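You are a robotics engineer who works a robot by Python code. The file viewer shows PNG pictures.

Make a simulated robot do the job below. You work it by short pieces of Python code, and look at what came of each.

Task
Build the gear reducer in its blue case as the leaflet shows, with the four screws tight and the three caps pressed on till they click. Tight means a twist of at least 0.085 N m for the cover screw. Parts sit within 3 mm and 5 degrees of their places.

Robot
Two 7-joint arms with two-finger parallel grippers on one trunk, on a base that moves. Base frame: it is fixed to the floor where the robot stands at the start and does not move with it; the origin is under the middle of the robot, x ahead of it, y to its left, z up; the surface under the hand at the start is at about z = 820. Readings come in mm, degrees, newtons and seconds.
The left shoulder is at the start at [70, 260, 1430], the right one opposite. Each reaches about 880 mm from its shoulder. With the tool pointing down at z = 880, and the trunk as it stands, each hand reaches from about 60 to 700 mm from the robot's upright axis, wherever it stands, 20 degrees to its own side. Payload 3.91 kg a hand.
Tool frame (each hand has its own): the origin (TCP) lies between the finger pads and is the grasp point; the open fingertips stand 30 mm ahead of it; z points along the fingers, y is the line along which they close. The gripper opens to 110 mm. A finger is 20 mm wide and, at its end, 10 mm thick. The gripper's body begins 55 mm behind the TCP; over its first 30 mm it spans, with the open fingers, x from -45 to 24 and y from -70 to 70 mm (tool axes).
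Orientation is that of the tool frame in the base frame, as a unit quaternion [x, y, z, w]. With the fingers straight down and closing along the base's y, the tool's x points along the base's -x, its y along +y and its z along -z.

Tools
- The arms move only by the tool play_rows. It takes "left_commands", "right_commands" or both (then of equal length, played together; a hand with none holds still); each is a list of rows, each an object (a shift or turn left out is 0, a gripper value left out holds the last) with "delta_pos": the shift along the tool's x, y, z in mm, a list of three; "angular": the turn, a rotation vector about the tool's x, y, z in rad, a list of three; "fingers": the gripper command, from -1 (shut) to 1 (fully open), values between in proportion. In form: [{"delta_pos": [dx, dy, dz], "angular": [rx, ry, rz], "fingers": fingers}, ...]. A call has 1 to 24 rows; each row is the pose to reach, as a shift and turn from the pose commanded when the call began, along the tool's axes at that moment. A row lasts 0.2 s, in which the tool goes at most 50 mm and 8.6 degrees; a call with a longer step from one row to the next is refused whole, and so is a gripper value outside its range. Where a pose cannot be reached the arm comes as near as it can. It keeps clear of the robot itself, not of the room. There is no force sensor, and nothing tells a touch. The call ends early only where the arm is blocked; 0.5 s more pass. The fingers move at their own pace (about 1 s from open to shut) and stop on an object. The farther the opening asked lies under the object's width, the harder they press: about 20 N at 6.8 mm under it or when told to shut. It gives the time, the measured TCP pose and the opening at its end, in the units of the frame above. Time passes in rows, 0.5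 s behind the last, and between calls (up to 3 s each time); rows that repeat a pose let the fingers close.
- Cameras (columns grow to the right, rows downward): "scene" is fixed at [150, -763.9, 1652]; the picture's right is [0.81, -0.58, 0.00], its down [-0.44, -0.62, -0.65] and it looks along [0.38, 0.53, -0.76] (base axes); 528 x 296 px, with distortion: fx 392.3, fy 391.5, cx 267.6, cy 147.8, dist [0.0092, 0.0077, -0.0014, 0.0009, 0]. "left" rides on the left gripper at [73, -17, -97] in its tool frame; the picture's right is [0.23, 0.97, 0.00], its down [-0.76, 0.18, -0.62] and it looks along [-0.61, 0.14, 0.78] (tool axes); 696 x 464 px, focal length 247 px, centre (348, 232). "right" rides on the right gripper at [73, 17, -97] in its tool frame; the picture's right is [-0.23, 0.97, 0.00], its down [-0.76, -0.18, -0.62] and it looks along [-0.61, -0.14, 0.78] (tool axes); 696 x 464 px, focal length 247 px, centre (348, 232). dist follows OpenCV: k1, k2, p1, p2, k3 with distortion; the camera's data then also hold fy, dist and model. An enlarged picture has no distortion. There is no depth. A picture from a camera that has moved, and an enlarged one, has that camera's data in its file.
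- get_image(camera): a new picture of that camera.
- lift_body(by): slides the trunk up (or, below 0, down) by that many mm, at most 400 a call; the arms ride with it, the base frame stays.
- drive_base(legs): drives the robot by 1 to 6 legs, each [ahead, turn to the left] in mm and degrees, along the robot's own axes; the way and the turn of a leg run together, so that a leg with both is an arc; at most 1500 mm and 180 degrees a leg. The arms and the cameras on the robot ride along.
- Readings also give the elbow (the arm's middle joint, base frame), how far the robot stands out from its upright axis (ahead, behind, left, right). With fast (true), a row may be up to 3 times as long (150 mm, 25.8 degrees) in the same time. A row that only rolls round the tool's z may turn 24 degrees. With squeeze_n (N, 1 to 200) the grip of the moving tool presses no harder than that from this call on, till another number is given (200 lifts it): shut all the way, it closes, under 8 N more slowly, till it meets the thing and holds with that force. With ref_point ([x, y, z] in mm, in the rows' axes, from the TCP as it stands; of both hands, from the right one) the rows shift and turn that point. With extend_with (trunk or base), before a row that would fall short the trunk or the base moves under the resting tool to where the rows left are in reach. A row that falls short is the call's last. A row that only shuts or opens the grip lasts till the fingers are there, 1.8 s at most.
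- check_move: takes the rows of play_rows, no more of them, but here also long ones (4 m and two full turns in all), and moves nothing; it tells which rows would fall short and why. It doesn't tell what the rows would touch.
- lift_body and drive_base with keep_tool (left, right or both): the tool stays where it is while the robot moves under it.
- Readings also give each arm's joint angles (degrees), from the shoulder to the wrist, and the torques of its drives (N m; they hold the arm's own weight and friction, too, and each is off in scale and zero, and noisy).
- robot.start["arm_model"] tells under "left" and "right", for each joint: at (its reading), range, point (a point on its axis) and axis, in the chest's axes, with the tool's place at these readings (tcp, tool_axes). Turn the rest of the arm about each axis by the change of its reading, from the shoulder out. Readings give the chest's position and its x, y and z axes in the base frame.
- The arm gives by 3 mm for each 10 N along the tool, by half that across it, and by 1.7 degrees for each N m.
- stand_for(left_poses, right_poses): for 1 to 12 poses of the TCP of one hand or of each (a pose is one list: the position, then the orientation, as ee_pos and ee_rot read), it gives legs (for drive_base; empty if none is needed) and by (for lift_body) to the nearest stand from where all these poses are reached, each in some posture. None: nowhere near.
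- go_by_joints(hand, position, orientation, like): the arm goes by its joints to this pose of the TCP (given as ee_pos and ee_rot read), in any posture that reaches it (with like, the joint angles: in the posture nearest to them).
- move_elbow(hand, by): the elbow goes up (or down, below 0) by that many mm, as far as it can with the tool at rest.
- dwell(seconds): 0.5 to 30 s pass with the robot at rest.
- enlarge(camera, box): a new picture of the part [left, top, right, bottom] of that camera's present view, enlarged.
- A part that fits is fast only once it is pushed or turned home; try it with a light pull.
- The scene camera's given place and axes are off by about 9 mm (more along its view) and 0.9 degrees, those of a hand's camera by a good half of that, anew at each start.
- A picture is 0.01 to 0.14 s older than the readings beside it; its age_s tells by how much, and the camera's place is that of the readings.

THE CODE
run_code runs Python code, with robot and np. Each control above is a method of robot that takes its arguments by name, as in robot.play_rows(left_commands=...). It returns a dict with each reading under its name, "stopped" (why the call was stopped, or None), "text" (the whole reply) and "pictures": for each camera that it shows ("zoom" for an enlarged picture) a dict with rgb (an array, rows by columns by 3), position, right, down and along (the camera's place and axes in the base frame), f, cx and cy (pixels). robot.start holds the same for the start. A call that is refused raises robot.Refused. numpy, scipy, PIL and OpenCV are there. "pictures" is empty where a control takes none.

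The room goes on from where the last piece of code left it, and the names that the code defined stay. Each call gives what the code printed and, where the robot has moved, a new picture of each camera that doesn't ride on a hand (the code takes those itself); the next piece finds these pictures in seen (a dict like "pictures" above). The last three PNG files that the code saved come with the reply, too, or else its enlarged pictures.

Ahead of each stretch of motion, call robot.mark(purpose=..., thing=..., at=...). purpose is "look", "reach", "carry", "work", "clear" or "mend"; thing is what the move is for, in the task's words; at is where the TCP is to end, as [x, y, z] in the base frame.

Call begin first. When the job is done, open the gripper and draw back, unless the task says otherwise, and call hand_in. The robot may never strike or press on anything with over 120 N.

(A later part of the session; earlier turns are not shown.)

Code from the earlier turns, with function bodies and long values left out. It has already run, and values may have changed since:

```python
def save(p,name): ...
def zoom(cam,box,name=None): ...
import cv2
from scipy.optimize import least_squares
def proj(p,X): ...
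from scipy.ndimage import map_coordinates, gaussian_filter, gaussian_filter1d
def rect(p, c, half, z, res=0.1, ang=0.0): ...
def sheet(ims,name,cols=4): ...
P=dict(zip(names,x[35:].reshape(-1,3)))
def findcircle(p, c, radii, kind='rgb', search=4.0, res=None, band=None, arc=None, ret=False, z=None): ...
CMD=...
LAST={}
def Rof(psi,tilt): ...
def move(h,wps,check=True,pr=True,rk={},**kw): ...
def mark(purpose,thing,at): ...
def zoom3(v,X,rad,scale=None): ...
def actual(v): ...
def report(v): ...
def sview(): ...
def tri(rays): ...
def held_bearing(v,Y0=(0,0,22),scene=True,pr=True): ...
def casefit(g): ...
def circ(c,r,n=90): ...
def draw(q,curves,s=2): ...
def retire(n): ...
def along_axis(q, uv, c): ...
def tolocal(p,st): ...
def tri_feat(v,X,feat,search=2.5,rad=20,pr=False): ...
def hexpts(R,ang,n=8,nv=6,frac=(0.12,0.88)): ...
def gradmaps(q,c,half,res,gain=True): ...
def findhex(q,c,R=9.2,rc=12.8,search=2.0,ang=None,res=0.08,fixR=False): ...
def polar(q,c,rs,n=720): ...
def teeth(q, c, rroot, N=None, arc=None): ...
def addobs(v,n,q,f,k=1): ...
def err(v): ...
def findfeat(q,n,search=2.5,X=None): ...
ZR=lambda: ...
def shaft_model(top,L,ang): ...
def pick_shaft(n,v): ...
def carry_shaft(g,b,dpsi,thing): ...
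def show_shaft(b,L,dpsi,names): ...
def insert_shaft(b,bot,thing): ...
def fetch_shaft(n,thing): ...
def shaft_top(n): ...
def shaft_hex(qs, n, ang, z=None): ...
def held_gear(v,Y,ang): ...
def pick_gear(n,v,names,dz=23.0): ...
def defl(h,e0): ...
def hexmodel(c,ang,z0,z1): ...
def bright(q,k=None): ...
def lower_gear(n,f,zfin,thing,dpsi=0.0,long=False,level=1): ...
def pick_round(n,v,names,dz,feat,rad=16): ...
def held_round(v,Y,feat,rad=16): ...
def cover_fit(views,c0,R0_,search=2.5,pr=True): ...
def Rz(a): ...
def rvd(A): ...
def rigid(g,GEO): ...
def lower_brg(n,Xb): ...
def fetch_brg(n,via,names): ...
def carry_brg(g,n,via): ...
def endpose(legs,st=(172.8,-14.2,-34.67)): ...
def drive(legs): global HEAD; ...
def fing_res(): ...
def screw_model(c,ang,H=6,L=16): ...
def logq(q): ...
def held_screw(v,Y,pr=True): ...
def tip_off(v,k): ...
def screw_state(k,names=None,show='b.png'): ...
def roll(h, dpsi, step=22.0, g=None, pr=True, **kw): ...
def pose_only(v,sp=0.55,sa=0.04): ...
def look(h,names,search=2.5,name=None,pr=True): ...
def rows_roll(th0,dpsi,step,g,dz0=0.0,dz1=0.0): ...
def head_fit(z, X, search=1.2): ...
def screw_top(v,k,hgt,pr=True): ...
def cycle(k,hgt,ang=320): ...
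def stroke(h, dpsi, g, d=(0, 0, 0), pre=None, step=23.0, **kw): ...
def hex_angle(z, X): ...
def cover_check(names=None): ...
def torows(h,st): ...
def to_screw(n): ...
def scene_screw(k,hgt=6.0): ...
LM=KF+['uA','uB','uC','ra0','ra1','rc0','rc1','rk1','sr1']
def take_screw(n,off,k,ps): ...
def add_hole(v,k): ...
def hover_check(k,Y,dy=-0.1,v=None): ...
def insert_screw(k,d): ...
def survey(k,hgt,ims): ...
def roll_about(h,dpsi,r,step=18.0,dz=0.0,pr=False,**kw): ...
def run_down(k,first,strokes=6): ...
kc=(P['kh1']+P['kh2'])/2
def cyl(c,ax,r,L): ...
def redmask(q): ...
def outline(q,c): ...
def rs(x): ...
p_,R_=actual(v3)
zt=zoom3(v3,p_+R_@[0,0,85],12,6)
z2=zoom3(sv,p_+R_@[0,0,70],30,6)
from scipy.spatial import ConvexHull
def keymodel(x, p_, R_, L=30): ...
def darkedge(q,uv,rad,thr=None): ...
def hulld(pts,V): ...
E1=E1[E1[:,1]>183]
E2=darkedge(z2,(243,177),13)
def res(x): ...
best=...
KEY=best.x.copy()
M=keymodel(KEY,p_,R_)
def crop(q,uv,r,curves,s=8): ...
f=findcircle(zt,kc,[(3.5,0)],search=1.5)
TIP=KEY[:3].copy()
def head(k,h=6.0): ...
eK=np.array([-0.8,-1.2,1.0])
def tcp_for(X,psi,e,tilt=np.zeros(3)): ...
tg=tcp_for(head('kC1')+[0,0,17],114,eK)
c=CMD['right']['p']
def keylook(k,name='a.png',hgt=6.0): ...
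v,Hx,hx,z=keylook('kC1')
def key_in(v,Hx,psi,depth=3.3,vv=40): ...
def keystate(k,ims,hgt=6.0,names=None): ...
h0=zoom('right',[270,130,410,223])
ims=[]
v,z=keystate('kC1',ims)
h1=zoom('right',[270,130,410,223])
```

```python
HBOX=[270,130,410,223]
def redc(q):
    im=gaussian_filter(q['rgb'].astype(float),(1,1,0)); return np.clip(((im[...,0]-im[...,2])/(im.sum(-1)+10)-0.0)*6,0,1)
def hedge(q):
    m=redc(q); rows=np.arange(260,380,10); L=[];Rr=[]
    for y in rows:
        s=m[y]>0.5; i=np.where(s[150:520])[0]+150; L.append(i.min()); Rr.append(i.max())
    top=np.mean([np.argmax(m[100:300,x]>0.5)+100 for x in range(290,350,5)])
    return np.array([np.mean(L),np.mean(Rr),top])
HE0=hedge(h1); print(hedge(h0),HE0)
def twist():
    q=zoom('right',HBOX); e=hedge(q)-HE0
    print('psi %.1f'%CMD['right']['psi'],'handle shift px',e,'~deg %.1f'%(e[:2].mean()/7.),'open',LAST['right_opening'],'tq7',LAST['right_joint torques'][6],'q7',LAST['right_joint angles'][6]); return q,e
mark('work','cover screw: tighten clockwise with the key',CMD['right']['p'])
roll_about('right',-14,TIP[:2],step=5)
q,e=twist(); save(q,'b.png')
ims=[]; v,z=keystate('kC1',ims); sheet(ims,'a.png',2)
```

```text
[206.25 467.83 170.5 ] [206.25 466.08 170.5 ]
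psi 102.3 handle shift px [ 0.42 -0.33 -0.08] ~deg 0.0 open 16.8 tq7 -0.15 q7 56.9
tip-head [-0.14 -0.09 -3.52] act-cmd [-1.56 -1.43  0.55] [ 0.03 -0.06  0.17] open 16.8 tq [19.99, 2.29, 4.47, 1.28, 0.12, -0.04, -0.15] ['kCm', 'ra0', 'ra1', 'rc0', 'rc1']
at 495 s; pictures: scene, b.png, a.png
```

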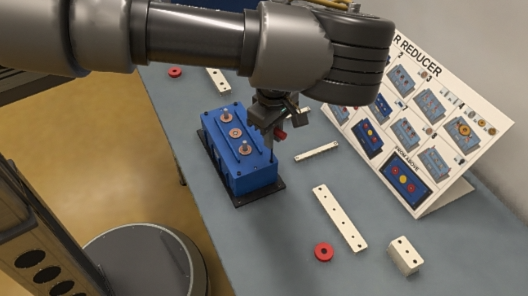

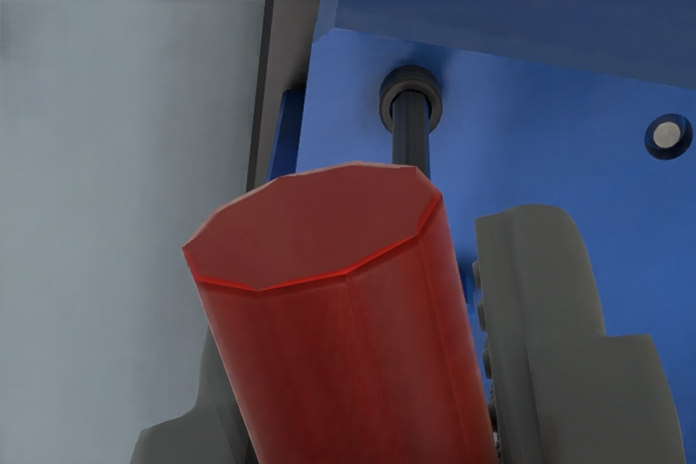

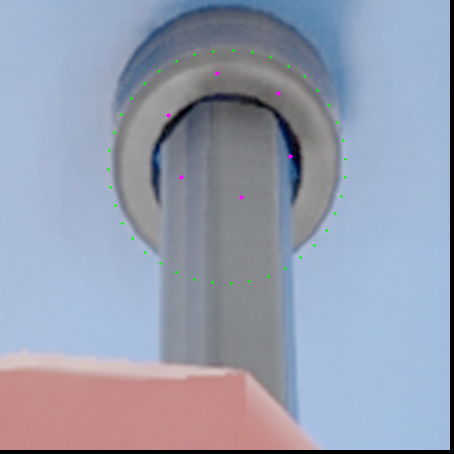

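```python
for i in range(5):
    roll_about('right',-10,TIP[:2],step=5)
    q,e=twist()
    if abs(e[:2].mean())>3 or LAST['right_opening']>17.05: break
save(q,'b.png')
ims=[]; v,z=keystate('kC1',ims); sheet(ims,'a.png',2)
```

```text
psi 92.3 handle shift px [-0.58 -1.67 -0.33] ~deg -0.2 open 16.8 tq7 -0.21 q7 66.6
psi 82.3 handle shift px [-4.67 -4.75  0.5 ] ~deg -0.7 open 16.8 tq7 0.07 q7 76.5
tip-head [-0.3   0.14 -3.61] act-cmd [-1.51 -1.23  0.46] [0.04 0.06 0.07] open 16.8 tq [19.96, 3.13, 4.32, 0.56, -0.1, -0.26, 0.07] ['kCm', 'ra1', 'rc0', 'rc1', 'sr1']
at 497 s; pictures: scene, b.png, a.png
```

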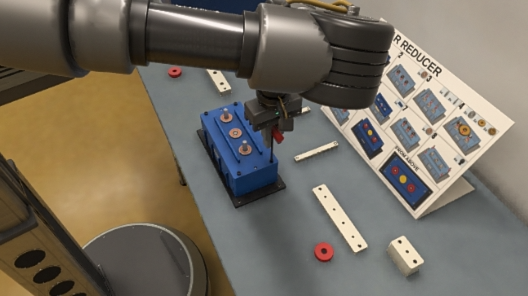

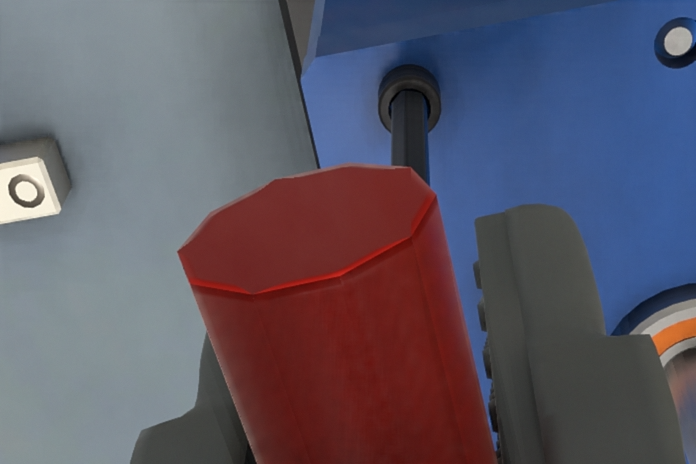

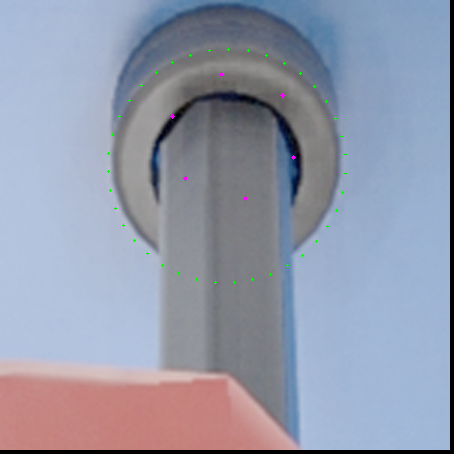

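```python
r=robot.get_image(camera='right'); print([k for k in r]); print(r['text'][:600])
for i in range(3):
    r=robot.get_image(camera='right'); print(r.get('right_joint torques'))
print(robot.start['arm_model']['right'] if 'arm_model' in robot.start else None)
```

```text
['stopped', 'text', 'taken', 'pictures']
taken
None
None
None
{'at': [111.07, 42.36, -117.88, 99.95, -74.26, 12.93, 145.61], 'range': [[-66.0, 170.0], [-23.0, 147.0], [-147.0, 147.0], [2.0, 144.0], [-84.0, 84.0], [-115.0, 115.0], [-172.0, 172.0]], 'point': [[69.8, -187.9, 0.1], [69.8, -260.2, 0.1], [148.0, -336.7, 30.2], [353.1, -495.0, 93.7], [515.9, -335.7, 39.2], [530.2, -345.5, -36.3], [530.1, -345.5, -91.3]], 'axis': [[0.0, -1.0, -0.0001], [0.3597, 0.0001, -0.9331], [0.6894, -0.6738, 0.2657], [-0.0239, 0.3455, 0.9381], [0.8041, -0.5509, 0.2234], [0.5652, 0.8249, -0.0002], [-0.0004, 0.0, -1.0]], 'slides': [False, False, False, False, False, False, False], 'tcp': [530.1, -345.5, -226.3], 'tool_axes': [[-1.0, 0.0005, 0.0004], [0.0005, 1.0, 0.0], [-0.0004, 0.0, -1.0]]}
at 497 s; pictures: none, as the robot has not moved
```

```python
for i in range(3):
    roll_about('right',-5,TIP[:2],step=5)
    q,e=twist(); print(LAST['right_joint torques'])
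    if abs(e[:2].mean())>11 or LAST['right_opening']>17.05: break
save(q,'b.png')
ims=[]; v,z=keystate('kC1',ims); sheet(ims,'a.png',2)
```

```text
psi 77.3 handle shift px [-5.08 -5.5   0.5 ] ~deg -0.8 open 16.8 tq7 -0.08 q7 81.1
[20.26, 4.59, 4.86, 0.62, 0.07, -0.43, -0.08]
psi 72.3 handle shift px [-7.33 -7.17  1.08] ~deg -1.0 open 16.9 tq7 0.1 q7 85.9
[20.18, 2.54, 4.03, 1.11, 0.17, -0.25, 0.1]
psi 67.3 handle shift px [-10.83 -10.17   1.33] ~deg -1.5 open 17.1 tq7 -0.08 q7 91.0
[19.79, 2.44, 4.58, 1.64, 0.18, -0.15, -0.08]
tip-head [-0.06  0.11 -3.57] act-cmd [-1.7  -0.93  0.51] [-0.15 -0.19  0.7 ] open 17.1 tq [19.79, 2.44, 4.58, 1.64, 0.18, -0.15, -0.08] ['kCm', 'uB', 'uC', 'rc0', 'rc1', 'sr1']
at 499 s; pictures: scene, b.png, a.png
```

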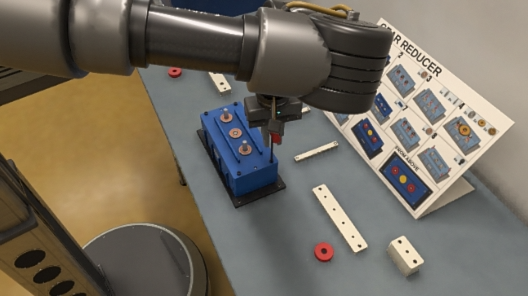

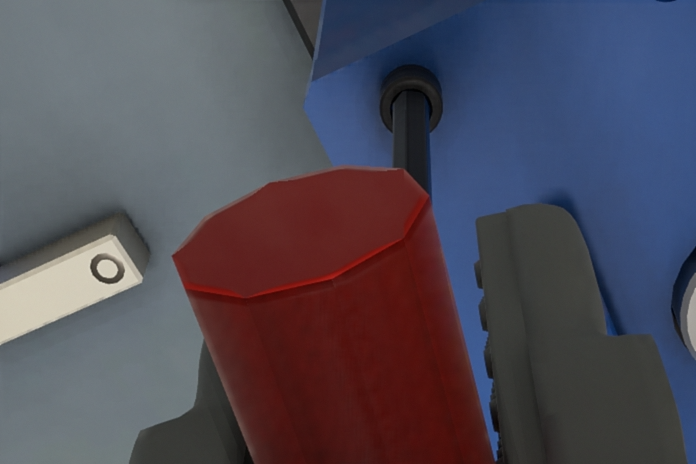

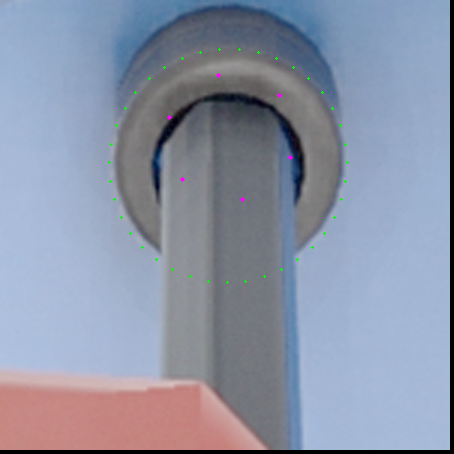

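```python
roll_about('right',-5,TIP[:2],step=5)
q,e=twist(); print(LAST['right_joint torques'])
save(q,'b.png')
ims=[]; v,z=keystate('kC1',ims); sheet(ims,'a.png',2)
```

```text
psi 62.3 handle shift px [-15.25 -13.5    2.75] ~deg -2.1 open 17.2 tq7 0.17 q7 95.9
[20.27, 3.19, 4.41, 0.95, 0.01, -0.26, 0.17]
tip-head [-0.42  0.1  -3.5 ] act-cmd [-1.73 -0.97  0.57] [-0.13 -0.    0.58] open 17.2 tq [20.27, 3.19, 4.41, 0.95, 0.01, -0.26, 0.17] ['kCm', 'uA', 'uB', 'uC', 'rc0', 'rc1', 'sr1']
at 500 s; pictures: scene, b.png, a.png
```

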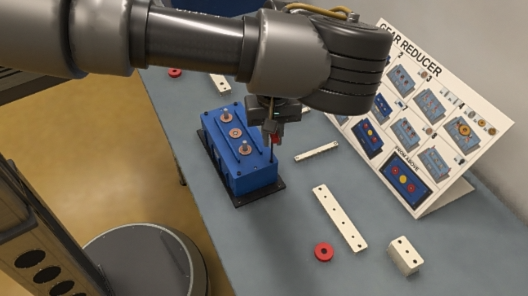

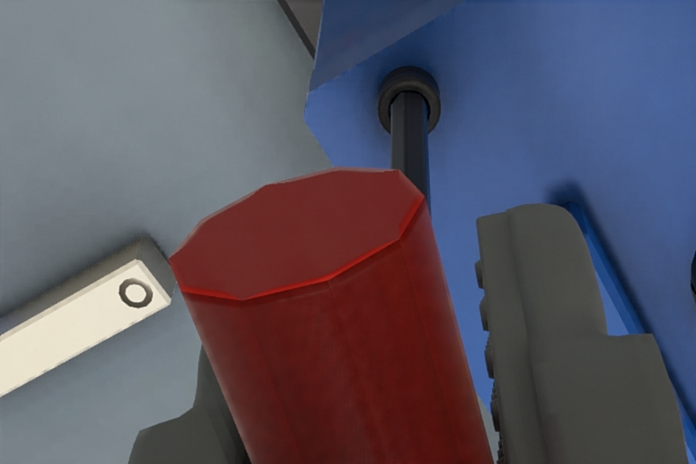

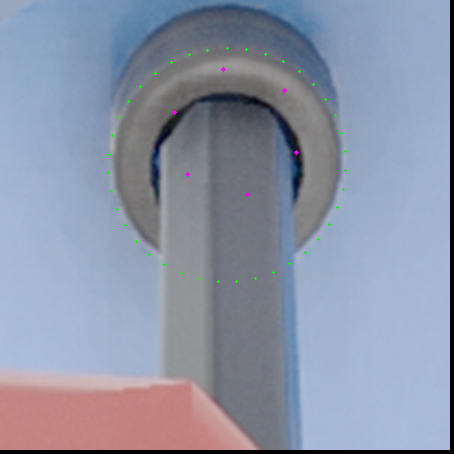

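```python
def key_out(k,back=6,up=20.5):
    c=CMD['right']; psi=c['psi']+back; tip=c['p']+Rof(c['psi'],c['tilt'])@TIP
    p1=tip-Rof(psi,c['tilt'])@TIP
    mark('clear','cover screw: key out of the socket',p1+[0,0,up])
    move('right',[dict(p=p1,psi=psi,b=0,w=20),dict(p=p1+[0,0,up])],v=50,acc=0.3)
key_out('kC1')
q,e=twist()
v,Hx,hx,z=keylook('kC1')
```

```text
right t 501.2 cmd [ 497.2  -307.41 1028.09] 68.3 read-cmd [-1.9  -1.79 -0.39] open 16.8 q [80.4, 39.3, -106.4, 111.7, -71.7, -15.2, 93.0] tq [20.29, 2.11, 3.47, 1.64, -0.01, 0.01, -0.31] chest z 1433.1
psi 68.3 handle shift px [-0.83 -2.42 -1.5 ] ~deg -0.2 open 16.8 tq7 -0.31 q7 93.0
seen {'kCm': 0.03, 'uA': 0.04, 'uB': 0.03, 'uC': 0.08, 'rc0': 0.04, 'rc1': 0.03, 'sr1': 0.03} act-cmd [-1.61 -1.7   0.02] [-0.04 -0.05 -0.43]
tip [ 495.09 -308.29  931.9 ] head [ 495.3  -307.82  915.45] fit [-0.08 -0.12  0.  ] s 0.76 hex [16.8 12.7] psi%60 8.299999999999997
at 501 s; pictures: scene, a.png
```

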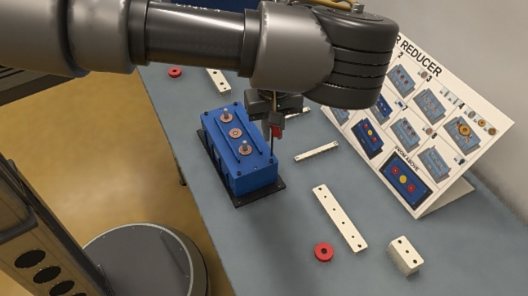

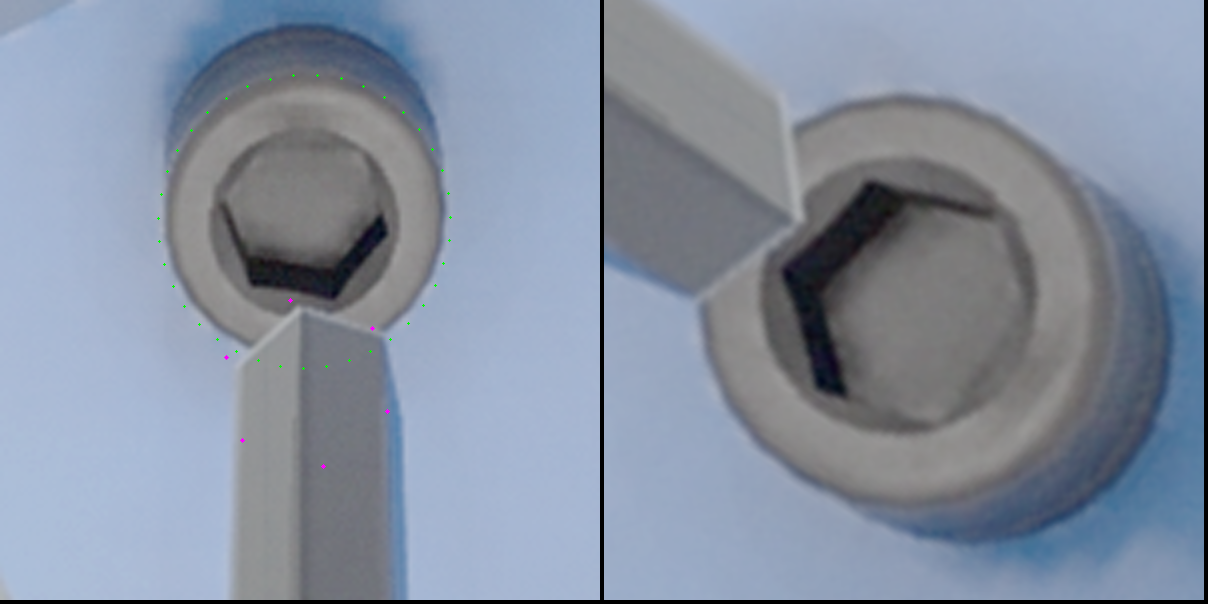

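```python
def tipfit(v,pr=True):
    global KEY,TIP
    p_,R_=actual(v); z=logq(zoom3(v,p_+R_@TIP,10,6)); g=gaussian_filter(z['rgb'].astype(float),(0.8,0.8,0))
    gx=np.gradient(g,axis=1); gy=np.gradient(g,axis=0)
    def score(dx,dy):
        x=KEY.copy(); x[0]+=dx; x[1]+=dy; x[4]=2.8; x[3]=0; M=proj(z,keymodel(x,p_,R_,L=14)); s=0
        for a,b in [(0,1),(0,5),(5,11)]:
            t=np.linspace(0.1,0.9,14)[:,None]; pt=M[a]*(1-t)+M[b]*t; d=M[b]-M[a]; n=np.array([d[1],-d[0]])/np.linalg.norm(d)
            vv=np.stack([map_coordinates(gx[...,c],[pt[:,1],pt[:,0]],order=1)*n[0]+map_coordinates(gy[...,c],[pt[:,1],pt[:,0]],order=1)*n[1] for c in range(3)],-1)
            s+=np.sqrt(np.linalg.norm(vv,axis=1)).mean()
        return s
    gs=np.arange(-1.2,1.21,0.1); S=np.array([[score(a,b) for b in gs] for a in gs]); i,j=np.unravel_index(S.argmax(),S.shape)
    g2=np.arange(-0.08,0.081,0.04); S=np.array([[score(gs[i]+a,gs[j]+b) for b in g2] for a in g2]); a,b=np.unravel_index(S.argmax(),S.shape)
    KEY=KEY.copy(); KEY[0]+=gs[i]+g2[a]; KEY[1]+=gs[j]+g2[b]; KEY[3]=0; KEY[4]=2.8; TIP=KEY[:3].copy()
    if pr: print('TIP',TIP)
def keylook(k,name='a.png',hgt=6.0):
    v=look('right',[n for n in LM if n!=k]); tipfit(v); p_,R_=actual(v); T=p_+R_@TIP; H=head(k,hgt)
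    z=zoom3(v,H,10,6); f=head_fit(logq(z),H); hx=hex_angle(logq(z),f['X'])
    print('tip',T,'head',H,'fit',f['X']-H,'s %.2f'%f['s'],'hex',np.round(hx,1),'psi%60',CMD['right']['psi']%60)
    M=keymodel(KEY,p_,R_)[:6]; uv=proj(z,H)
    sheet([crop(logq(z),uv+[0,20],75,[proj(z,circ(f['X'],5,40)),proj(z,M)],4),cv2.resize(rect(logq(z),f['X'],7,H[2],0.025),(600,600))],name,2)
    return v,f['X'],hx[0],z
tipfit(v)
def key_to(k,psi,up=24,thing='T-key to the next screw'):
    tg=tcp_for(head(k)+[0,0,17],psi,np.array([-1.2,-1.3,0.6])); c=CMD['right']['p']; p0=CMD['right']['psi']
    mark('carry',thing,tg)
    if up>0: wps=[dict(p=c+0.12*(tg-c)+[0,0,up],psi=p0+0.15*(psi-p0),b=25),dict(p=c+0.88*(tg-c)+[0,0,up],psi=p0+0.88*(psi-p0),b=25),dict(p=tg,psi=psi)]
    else: wps=[dict(p=tg,psi=psi)]
    move('right',wps,v=190)
key_to('kA0',126)
v,Hx,hx,z=keylook('kA0'); save(v['pic'],'b.png')
```

```text
TIP [-0.56  1.47 96.21]
right t 503.7 cmd [ 452.2   -78.95 1028.06] 126.0 read-cmd [-1.   -2.15 -0.06] open 16.8 q [84.8, 2.3, -114.1, 107.0, -68.0, -12.1, 67.6] tq [21.26, -0.53, 4.31, 1.04, -0.02, 0.02, -0.3] chest z 1433.1
seen {'kAm': 0.01, 'uA': 0.02, 'rk1': 0.1} act-cmd [-1.79 -2.01  0.58] [ 0.21 -0.18 -0.29]
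TIP [-1.12  1.21 96.21]
tip [449.08 -80.4  932.42] head [449.49 -80.66 915.44] fit [ 0.56 -0.68  0.  ] s 0.62 hex [33.8  2.8] psi%60 6.0
at 504 s; pictures: scene, a.png, b.png
```

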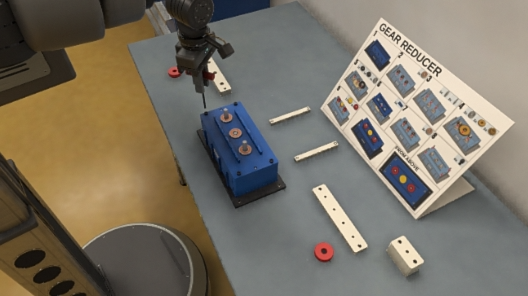

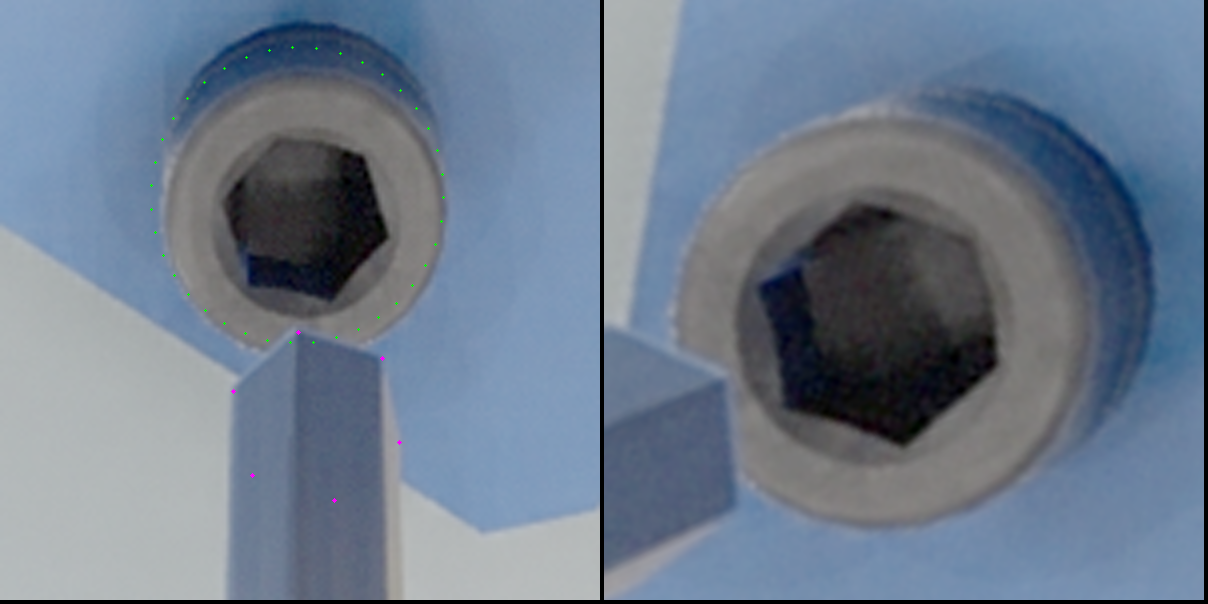

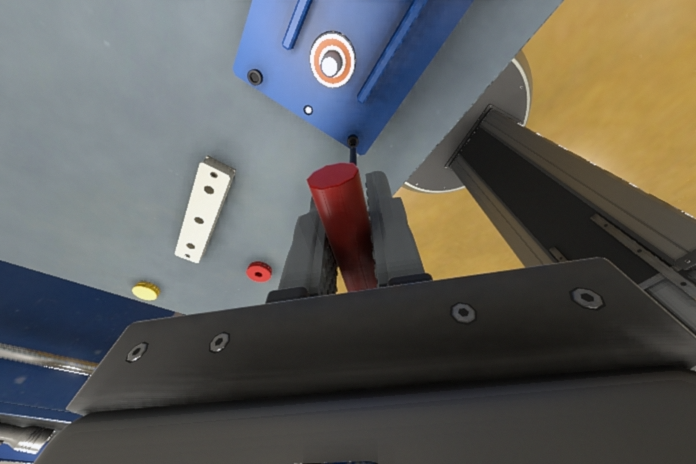

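```python
tgK=key_in(v,head('kA0'),131.5)
ims=[]; v,z=keystate('kA0',ims); sheet(ims,'a.png',2)
HE0=hedge(zoom('right',HBOX)); print(HE0)
```

```text
right t 505.2 cmd [ 452.66  -79.08 1007.78] 131.5 read-cmd [-0.36 -0.82  0.22] open 16.8 q [82.8, 1.8, -115.8, 104.2, -66.3, -13.1, 59.6] tq [20.85, 0.0, 4.25, 1.14, 0.07, -0.1, -0.28] chest z 1433.1
tip-head [ 0.17  0.29 -3.2 ] act-cmd [-1.04 -1.44  0.67] [ 0.06  0.19 -0.08] open 16.8 tq [20.85, 0.0, 4.25, 1.14, 0.07, -0.1, -0.28] ['kAm', 'uA', 'rk1']
[205.58 465.67 170.67]
at 505 s; pictures: scene, a.png
```

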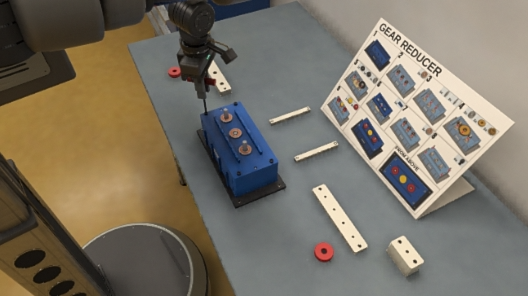

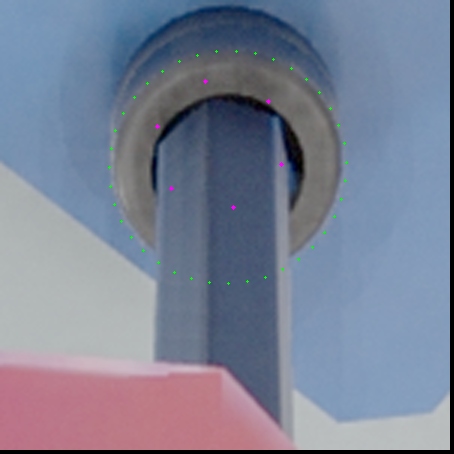

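```python
def tighten(k,first=42,lim=12.5,maxturn=90):
    mark('work','cover screw: tighten clockwise with the key',CMD['right']['p'])
    roll_about('right',-first,TIP[:2],step=7); tot=first
    while True:
        q,e=twist(); s=-e[:2].mean()
        if s>=lim or LAST['right_opening']>=17.2 or tot>=maxturn: break
        d=float(np.clip((lim+1.5-s)/0.45,4,16)); roll_about('right',-d,TIP[:2],step=5); tot+=d
    print('turned',tot); save(q,'b.png')
    ims=[]; v,z=keystate(k,ims); sheet(ims,'a.png',2)
tighten('kA0')
```

```text
psi 89.5 handle shift px [-5.42 -4.67  0.25] ~deg -0.7 open 16.9 tq7 -0.03 q7 100.3
psi 73.5 handle shift px [-21.75 -17.25   3.17] ~deg -2.8 open 17.6 tq7 0.08 q7 116.2
turned 58.0
tip-head [ 0.1   0.52 -3.3 ] act-cmd [-1.7  -1.06  0.58] [-0.02 -0.18  1.19] open 17.6 tq [21.59, 1.79, 4.1, 0.18, -0.1, -0.44, 0.08] ['kAm', 'uA', 'uB', 'ra0', 'ra1']
at 508 s; pictures: scene, b.png, a.png
```

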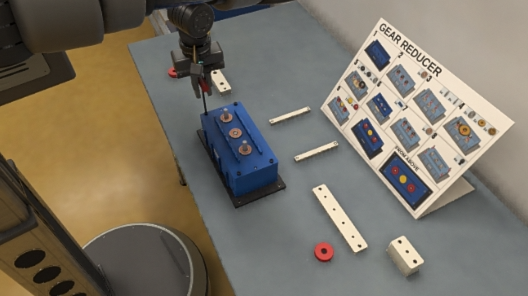

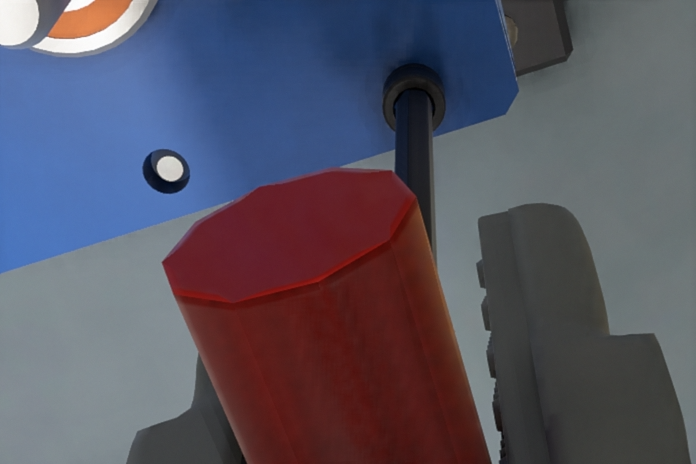

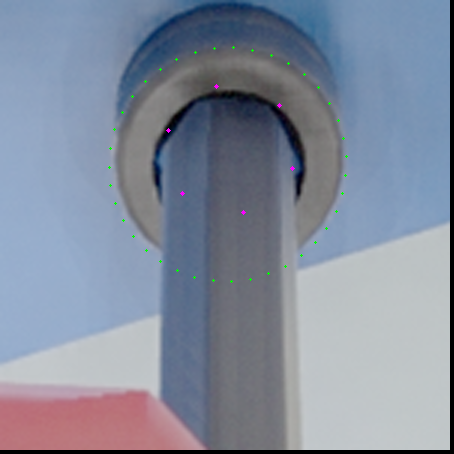

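```python
def key_next(k,psi,up=0,back=7):
    c=CMD['right']; ps1=c['psi']+back; tip=c['p']+Rof(c['psi'],c['tilt'])@TIP
    p1=tip-Rof(ps1,c['tilt'])@TIP; tg=tcp_for(head(k)+[0,0,17],psi,np.array([-1.3,-1.4,0.6]))
    mark('carry','T-key to the next screw',tg)
    top=np.r_[p1[:2],tg[2]+up]
    wps=[dict(p=p1,psi=ps1,b=0,w=25),dict(p=p1+[0,0,8],v=45,b=2),dict(p=top,v=110,b=12)]
    if up>0: wps+=[dict(p=top+0.88*(tg-top)*[1,1,0],psi=ps1+0.88*(psi-ps1),b=25)]
    wps+=[dict(p=tg,psi=psi)]
    move('right',wps,v=190,acc=0.3)
key_next('kA1',130)
v,Hx,hx,z=keylook('kA1'); save(v['pic'],'b.png')
```

```text
right t 511.0 cmd [ 535.18  -93.69 1028.06] 130.0 read-cmd [ 0.82 -3.71 -0.26] open 16.8 q [89.1, 3.3, -119.5, 92.6, -60.3, -2.3, 48.7] tq [23.41, 1.25, 4.52, 0.65, 0.09, -0.07, -0.23] chest z 1432.3
seen {'kAm': 0.04, 'uA': 0.01, 'uB': 0.05, 'ra0': 0.04, 'rk1': 0.05} act-cmd [-0.38 -1.88  0.54] [ 0.21 -0.01  0.08]
TIP [-0.72  2.13 96.21]
tip [532.73 -96.04 932.38] head [532.23 -95.   915.45] fit [ 0.64 -0.72  0.  ] s 0.64 hex [34.1  1.8] psi%60 10.0
at 511 s; pictures: scene, a.png, b.png
```

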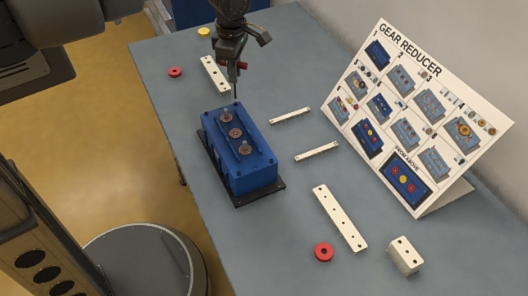

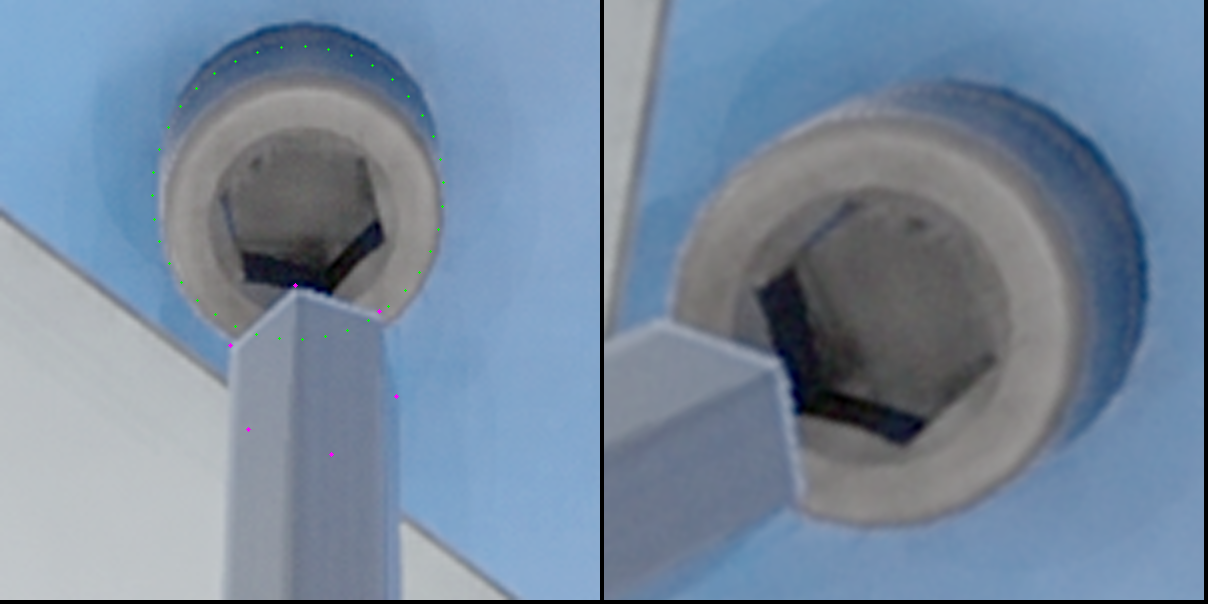

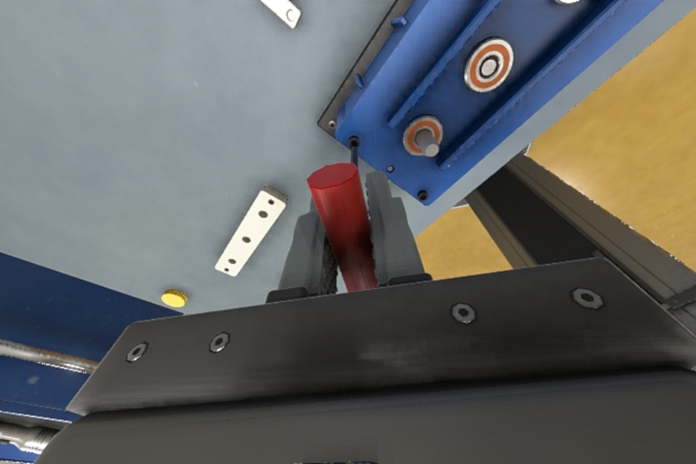

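```python
KEY[0]-=0.15; TIP=KEY[:3].copy()
tgK=key_in(v,head('kA1'),133.5)
ims=[]; v,z=keystate('kA1',ims); sheet(ims,'c.png',2)
HE0n=hedge(zoom('right',HBOX)); print(HE0n,HE0)
p_,R_=actual(v); dep=(p_+R_@TIP-head('kA1'))[2]
if dep<-2.7 and abs(HE0n[2]-HE0[2])<3:
    HE0=HE0n; tighten('kA1',first=48)
```

```text
right t 512.3 cmd [ 534.76  -92.64 1007.83] 133.5 read-cmd [-0.76 -2.06 -0.13] open 16.8 q [87.1, 2.5, -121.0, 90.5, -58.8, -3.5, 44.4] tq [22.3, 0.91, 3.7, 0.81, 0.03, 0.26, -0.26] chest z 1432.3
tip-head [-0.31  0.14 -2.8 ] act-cmd [-1.14 -1.67  1.04] [ 0.16 -0.26 -0.15] open 16.8 tq [22.3, 0.91, 3.7, 0.81, 0.03, 0.26, -0.26] ['kAm', 'uA', 'uB', 'ra0', 'rk1']
[204.5  464.5  168.75] [205.58 465.67 170.67]
psi 85.5 handle shift px [-8.17 -7.   -0.25] ~deg -1.1 open 17.2 tq7 0.07 q7 88.6
turned 48
tip-head [-1.44  0.5  -3.4 ] act-cmd [-2.   -0.39  0.44] [-0.37 -0.11  0.62] open 17.2 tq [24.63, 1.58, 4.69, -0.16, -0.09, -0.58, 0.07] ['kAm', 'uA', 'ra0', 'ra1']
at 514 s; pictures: scene, c.png, b.png, a.png
```

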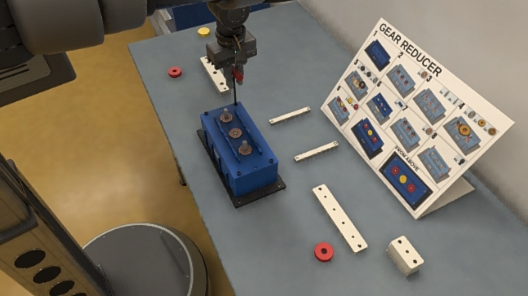

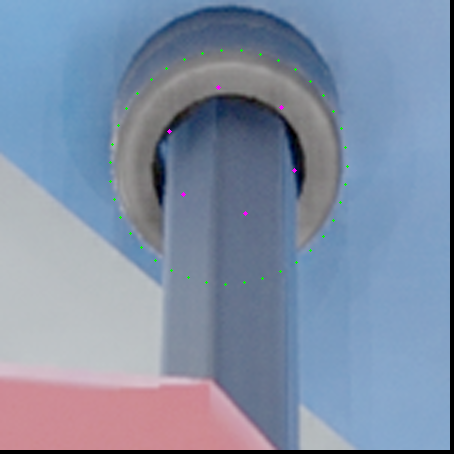

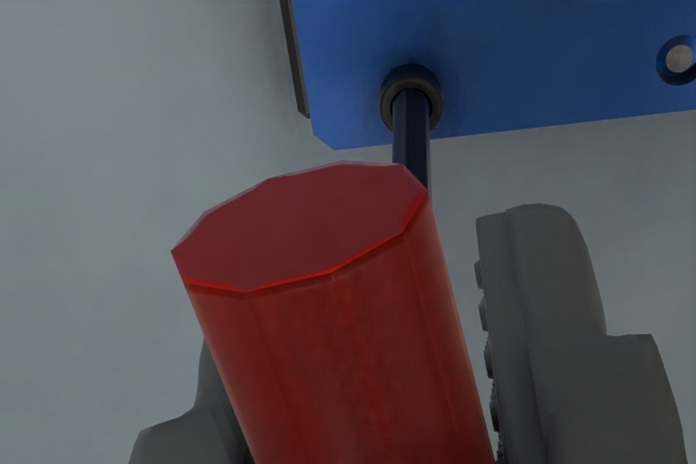

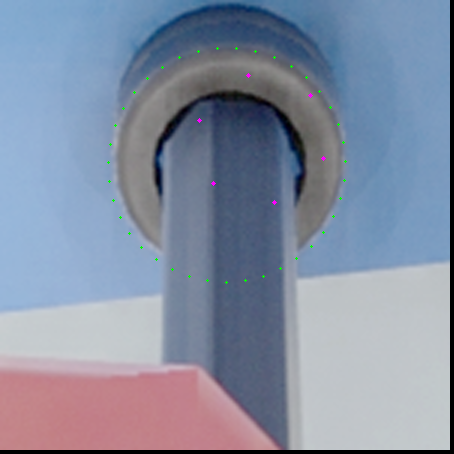

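```python
roll_about('right',-7,TIP[:2],step=5)
q,e=twist(); print(LAST['right_joint torques']); save(q,'b.png')
ims=[]; v,z=keystate('kA1',ims); sheet(ims,'a.png',2)
```

```text
psi 78.5 handle shift px [-19.17 -14.33   2.92] ~deg -2.4 open 17.5 tq7 0.14 q7 95.0
[23.38, 2.31, 3.86, -0.47, -0.15, -0.41, 0.14]
tip-head [-1.54  1.13 -3.19] act-cmd [-2.02 -0.28  0.65] [-0.06 -0.07  0.92] open 17.5 tq [23.38, 2.31, 3.86, -0.47, -0.15, -0.41, 0.14] ['kAm', 'uA', 'ra0', 'ra1']
at 515 s; pictures: scene, b.png, a.png
```

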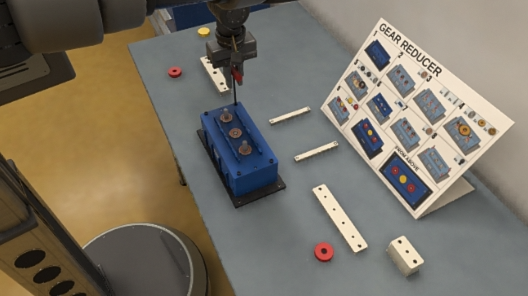

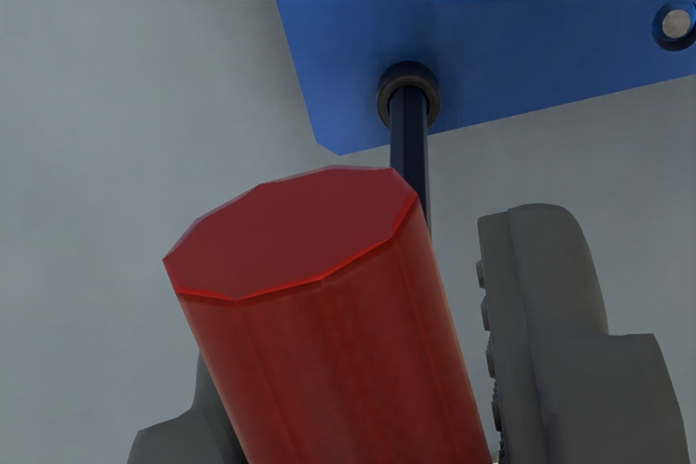

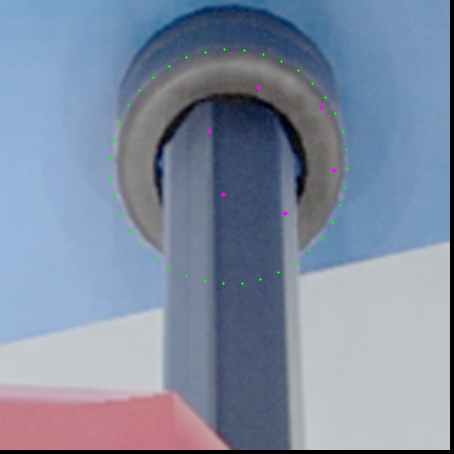

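```python
p_,R_=actual(v); Y=R_.T@(head('kA1')-[0,0,3.2]-p_); print(Y)
KEY[:2]=0.7*Y[:2]+0.3*KEY[:2]; TIP=KEY[:3].copy()
key_next('kC0',124,up=24)
v,Hx,hx,z=keylook('kC0'); save(v['pic'],'b.png')
```

```text
[-0.04  0.41 96.23]
right t 518.1 cmd [ 414.76 -291.8  1028.04] 124.0 read-cmd [-1.86 -2.8  -0.34] open 16.9 q [86.4, 36.0, -121.9, 128.7, -64.0, -22.8, 53.9] tq [17.96, 1.7, 3.21, 2.25, 0.09, -0.03, -0.25] chest z 1431.6
seen {'kCm': 0.04, 'uA': 0.05, 'uB': 0.05, 'uC': 0.07, 'ra0': 0.05, 'ra1': 0.03, 'rc0': 0.04, 'rk1': 0.08} act-cmd [-2.18 -2.37  0.66] [ 0.02  0.1  -0.07]
TIP [-0.99  1.18 96.21]
tip [ 410.88 -293.96  932.49] head [ 412.53 -293.47  915.43] fit [ 0.12 -0.12  0.  ] s 0.66 hex [59.1 12.2] psi%60 4.0
at 518 s; pictures: scene, a.png, b.png
```

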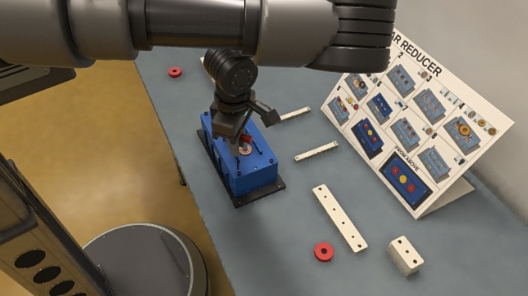

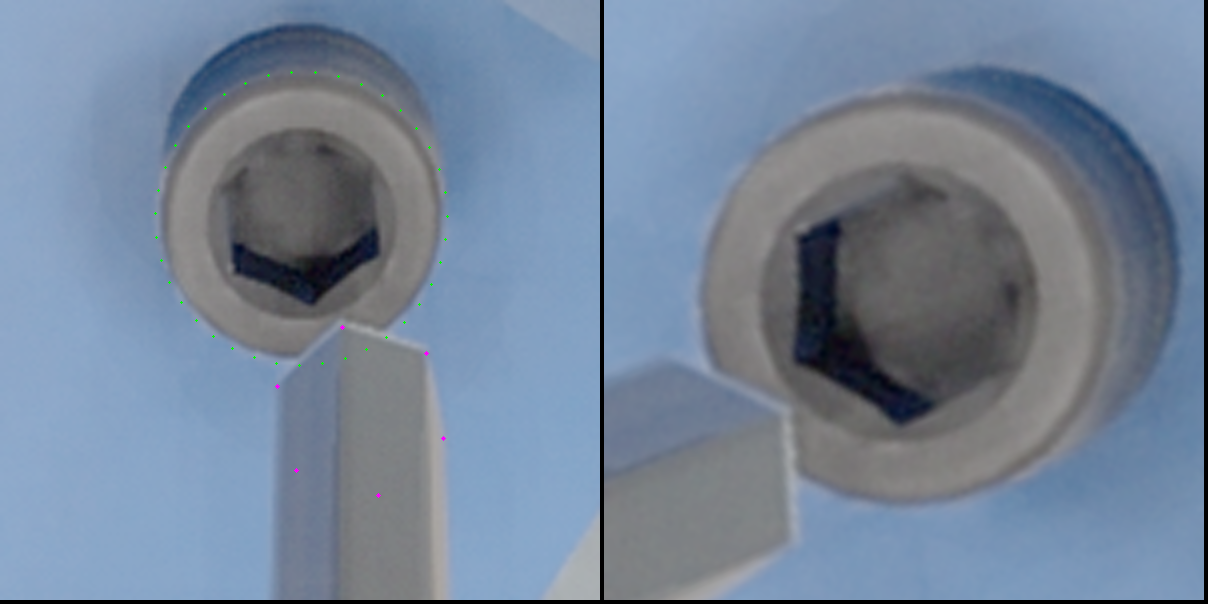

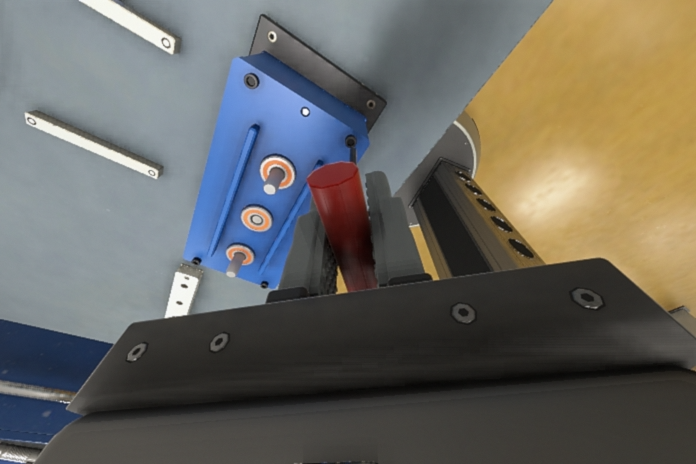

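```python
KEY[0]+=0.12; TIP=KEY[:3].copy()
ep=np.array([-1.55,-1.75,0.66])
tgK=key_in(v,head('kC0')+[0.05,-0.05,0]+err(v)-ep,119)
ims=[]; v,z=keystate('kC0',ims); sheet(ims,'c.png',2)
HE0n=hedge(zoom('right',HBOX)); print(HE0n,HE0)
p_,R_=actual(v); dep=(p_+R_@TIP-head('kC0'))[2]
def tighten(k,first=42,lim=12.5,maxturn=90):
    mark('work','cover screw: tighten clockwise with the key',CMD['right']['p'])
    roll_about('right',-first,TIP[:2],step=7); tot=first
    while True:
        q,e=twist(); s=-e[:2].mean()
        if s>=lim or LAST['right_opening']>=17.5 or tot>=maxturn: break
        d=float(np.clip((lim+3-s)/0.9,4,14)); roll_about('right',-d,TIP[:2],step=5); tot+=d
    print('turned',tot); save(q,'b.png')
    ims=[]; v,z=keystate(k,ims); sheet(ims,'a.png',2)
if dep<-2.7 and abs(HE0n[2]-HE0[2])<4:
    HE0=HE0n; tighten('kC0',first=54)
```

```text
right t 519.8 cmd [ 415.75 -292.01 1007.68] 119.0 read-cmd [-1.25 -3.09  0.12] open 16.9 q [83.4, 35.8, -121.9, 125.4, -62.6, -24.3, 56.0] tq [18.18, 1.6, 2.87, 2.34, -0.02, -0.06, -0.24] chest z 1431.6
tip-head [ 0.13  0.04 -3.17] act-cmd [-1.36 -1.7   0.79] [ 0.05  0.16 -0.05] open 16.9 tq [18.18, 1.6, 2.87, 2.34, -0.02, -0.06, -0.24] ['kCm', 'uA', 'uB', 'uC', 'ra0', 'ra1', 'rc0', 'rk1']
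[206.33 465.83 165.67] [204.5  464.5  168.75]
psi 65.0 handle shift px [-14.42 -12.67   2.33] ~deg -1.9 open 17.5 tq7 0.11 q7 109.2
turned 54
tip-head [ 0.05  0.74 -3.38] act-cmd [-1.93 -0.84  0.58] [-0.03 -0.13  0.77] open 17.5 tq [18.85, 2.95, 3.42, 1.77, -0.03, -0.39, 0.11] ['kCm', 'ra1', 'rc0', 'rc1', 'sr1']
at 522 s; pictures: scene, c.png, b.png, a.png
```

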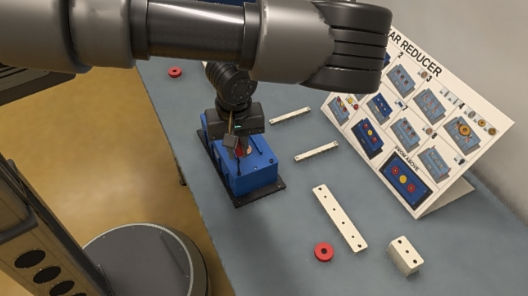

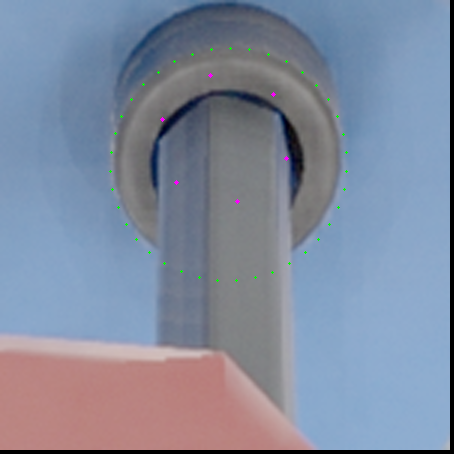

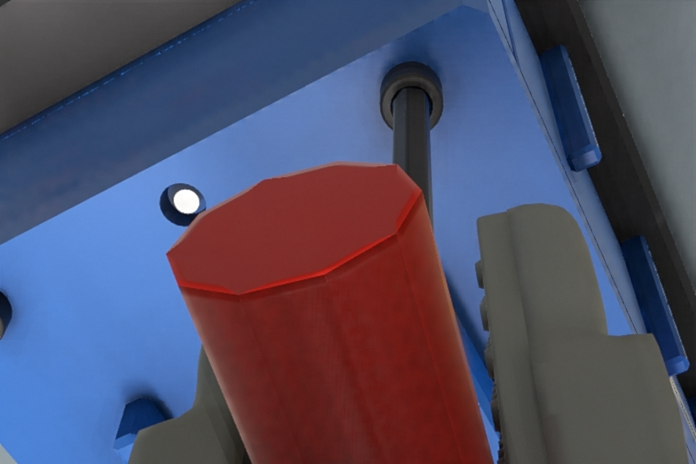

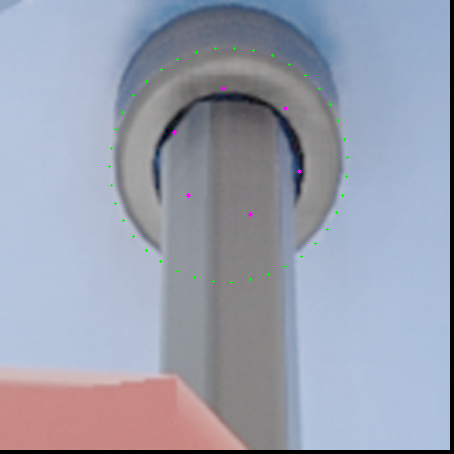

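```python
c=CMD['right']; ps1=c['psi']+7; tip=c['p']+Rof(c['psi'],c['tilt'])@TIP; p1=tip-Rof(ps1,c['tilt'])@TIP
tg=tcp_for(kc+[0,0,16],80.2,np.array([-1.0,-1.6,1.1]))
mark('carry','T-key back to its holder',tg)
top=p1+[0,0,24]
move('right',[dict(p=p1,psi=ps1,b=0,w=25),dict(p=p1+[0,0,8],v=45,b=2),dict(p=top,v=110,b=12),dict(p=top+0.45*(tg-top)*[1,1,0],psi=76,b=90),dict(p=tg,psi=80.2)],v=200,acc=0.35)
v=look('right',['kh1','kh2','sr1','sr2','rk1','ra0','rc0','rc1']); tipfit(v)
p_,R_=actual(v); zt=zoom3(v,kc,12,6); f=findcircle(zt,kc,[(3.5,0)],search=1.5); print('hole',f['X']-kc,f['r'],f['q'],'tip-hole',p_+R_@TIP-f['X'])
sheet([crop(zt,proj(zt,kc)+[0,20],75,[proj(zt,circ(f['X'],3.5,40)),proj(zt,keymodel(KEY,p_,R_)[:6])],4)],'a.png'); save(v['pic'],'b.png')
```

```text
right t 525.5 cmd [ 609.61 -643.42  975.76] 80.2 read-cmd [-1.01 -2.28  0.34] open 16.9 q [78.0, 42.1, -130.1, 37.8, -48.9, 29.4, 20.0] tq [21.58, 5.26, 1.69, -2.08, 0.04, -0.01, -0.14] chest z 1431.2
seen {'kh2': 0.03, 'sr2': 0.05} act-cmd [-1.59 -2.58  0.6 ] [ 0.24  0.01 -0.32]
TIP [-0.43  1.72 96.21]
hole [-0.02 -0.06  0.  ] [3.55] 0.7833333333333333 tip-hole [-1.19 -0.85 15.51]
at 526 s; pictures: scene, a.png, b.png
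```

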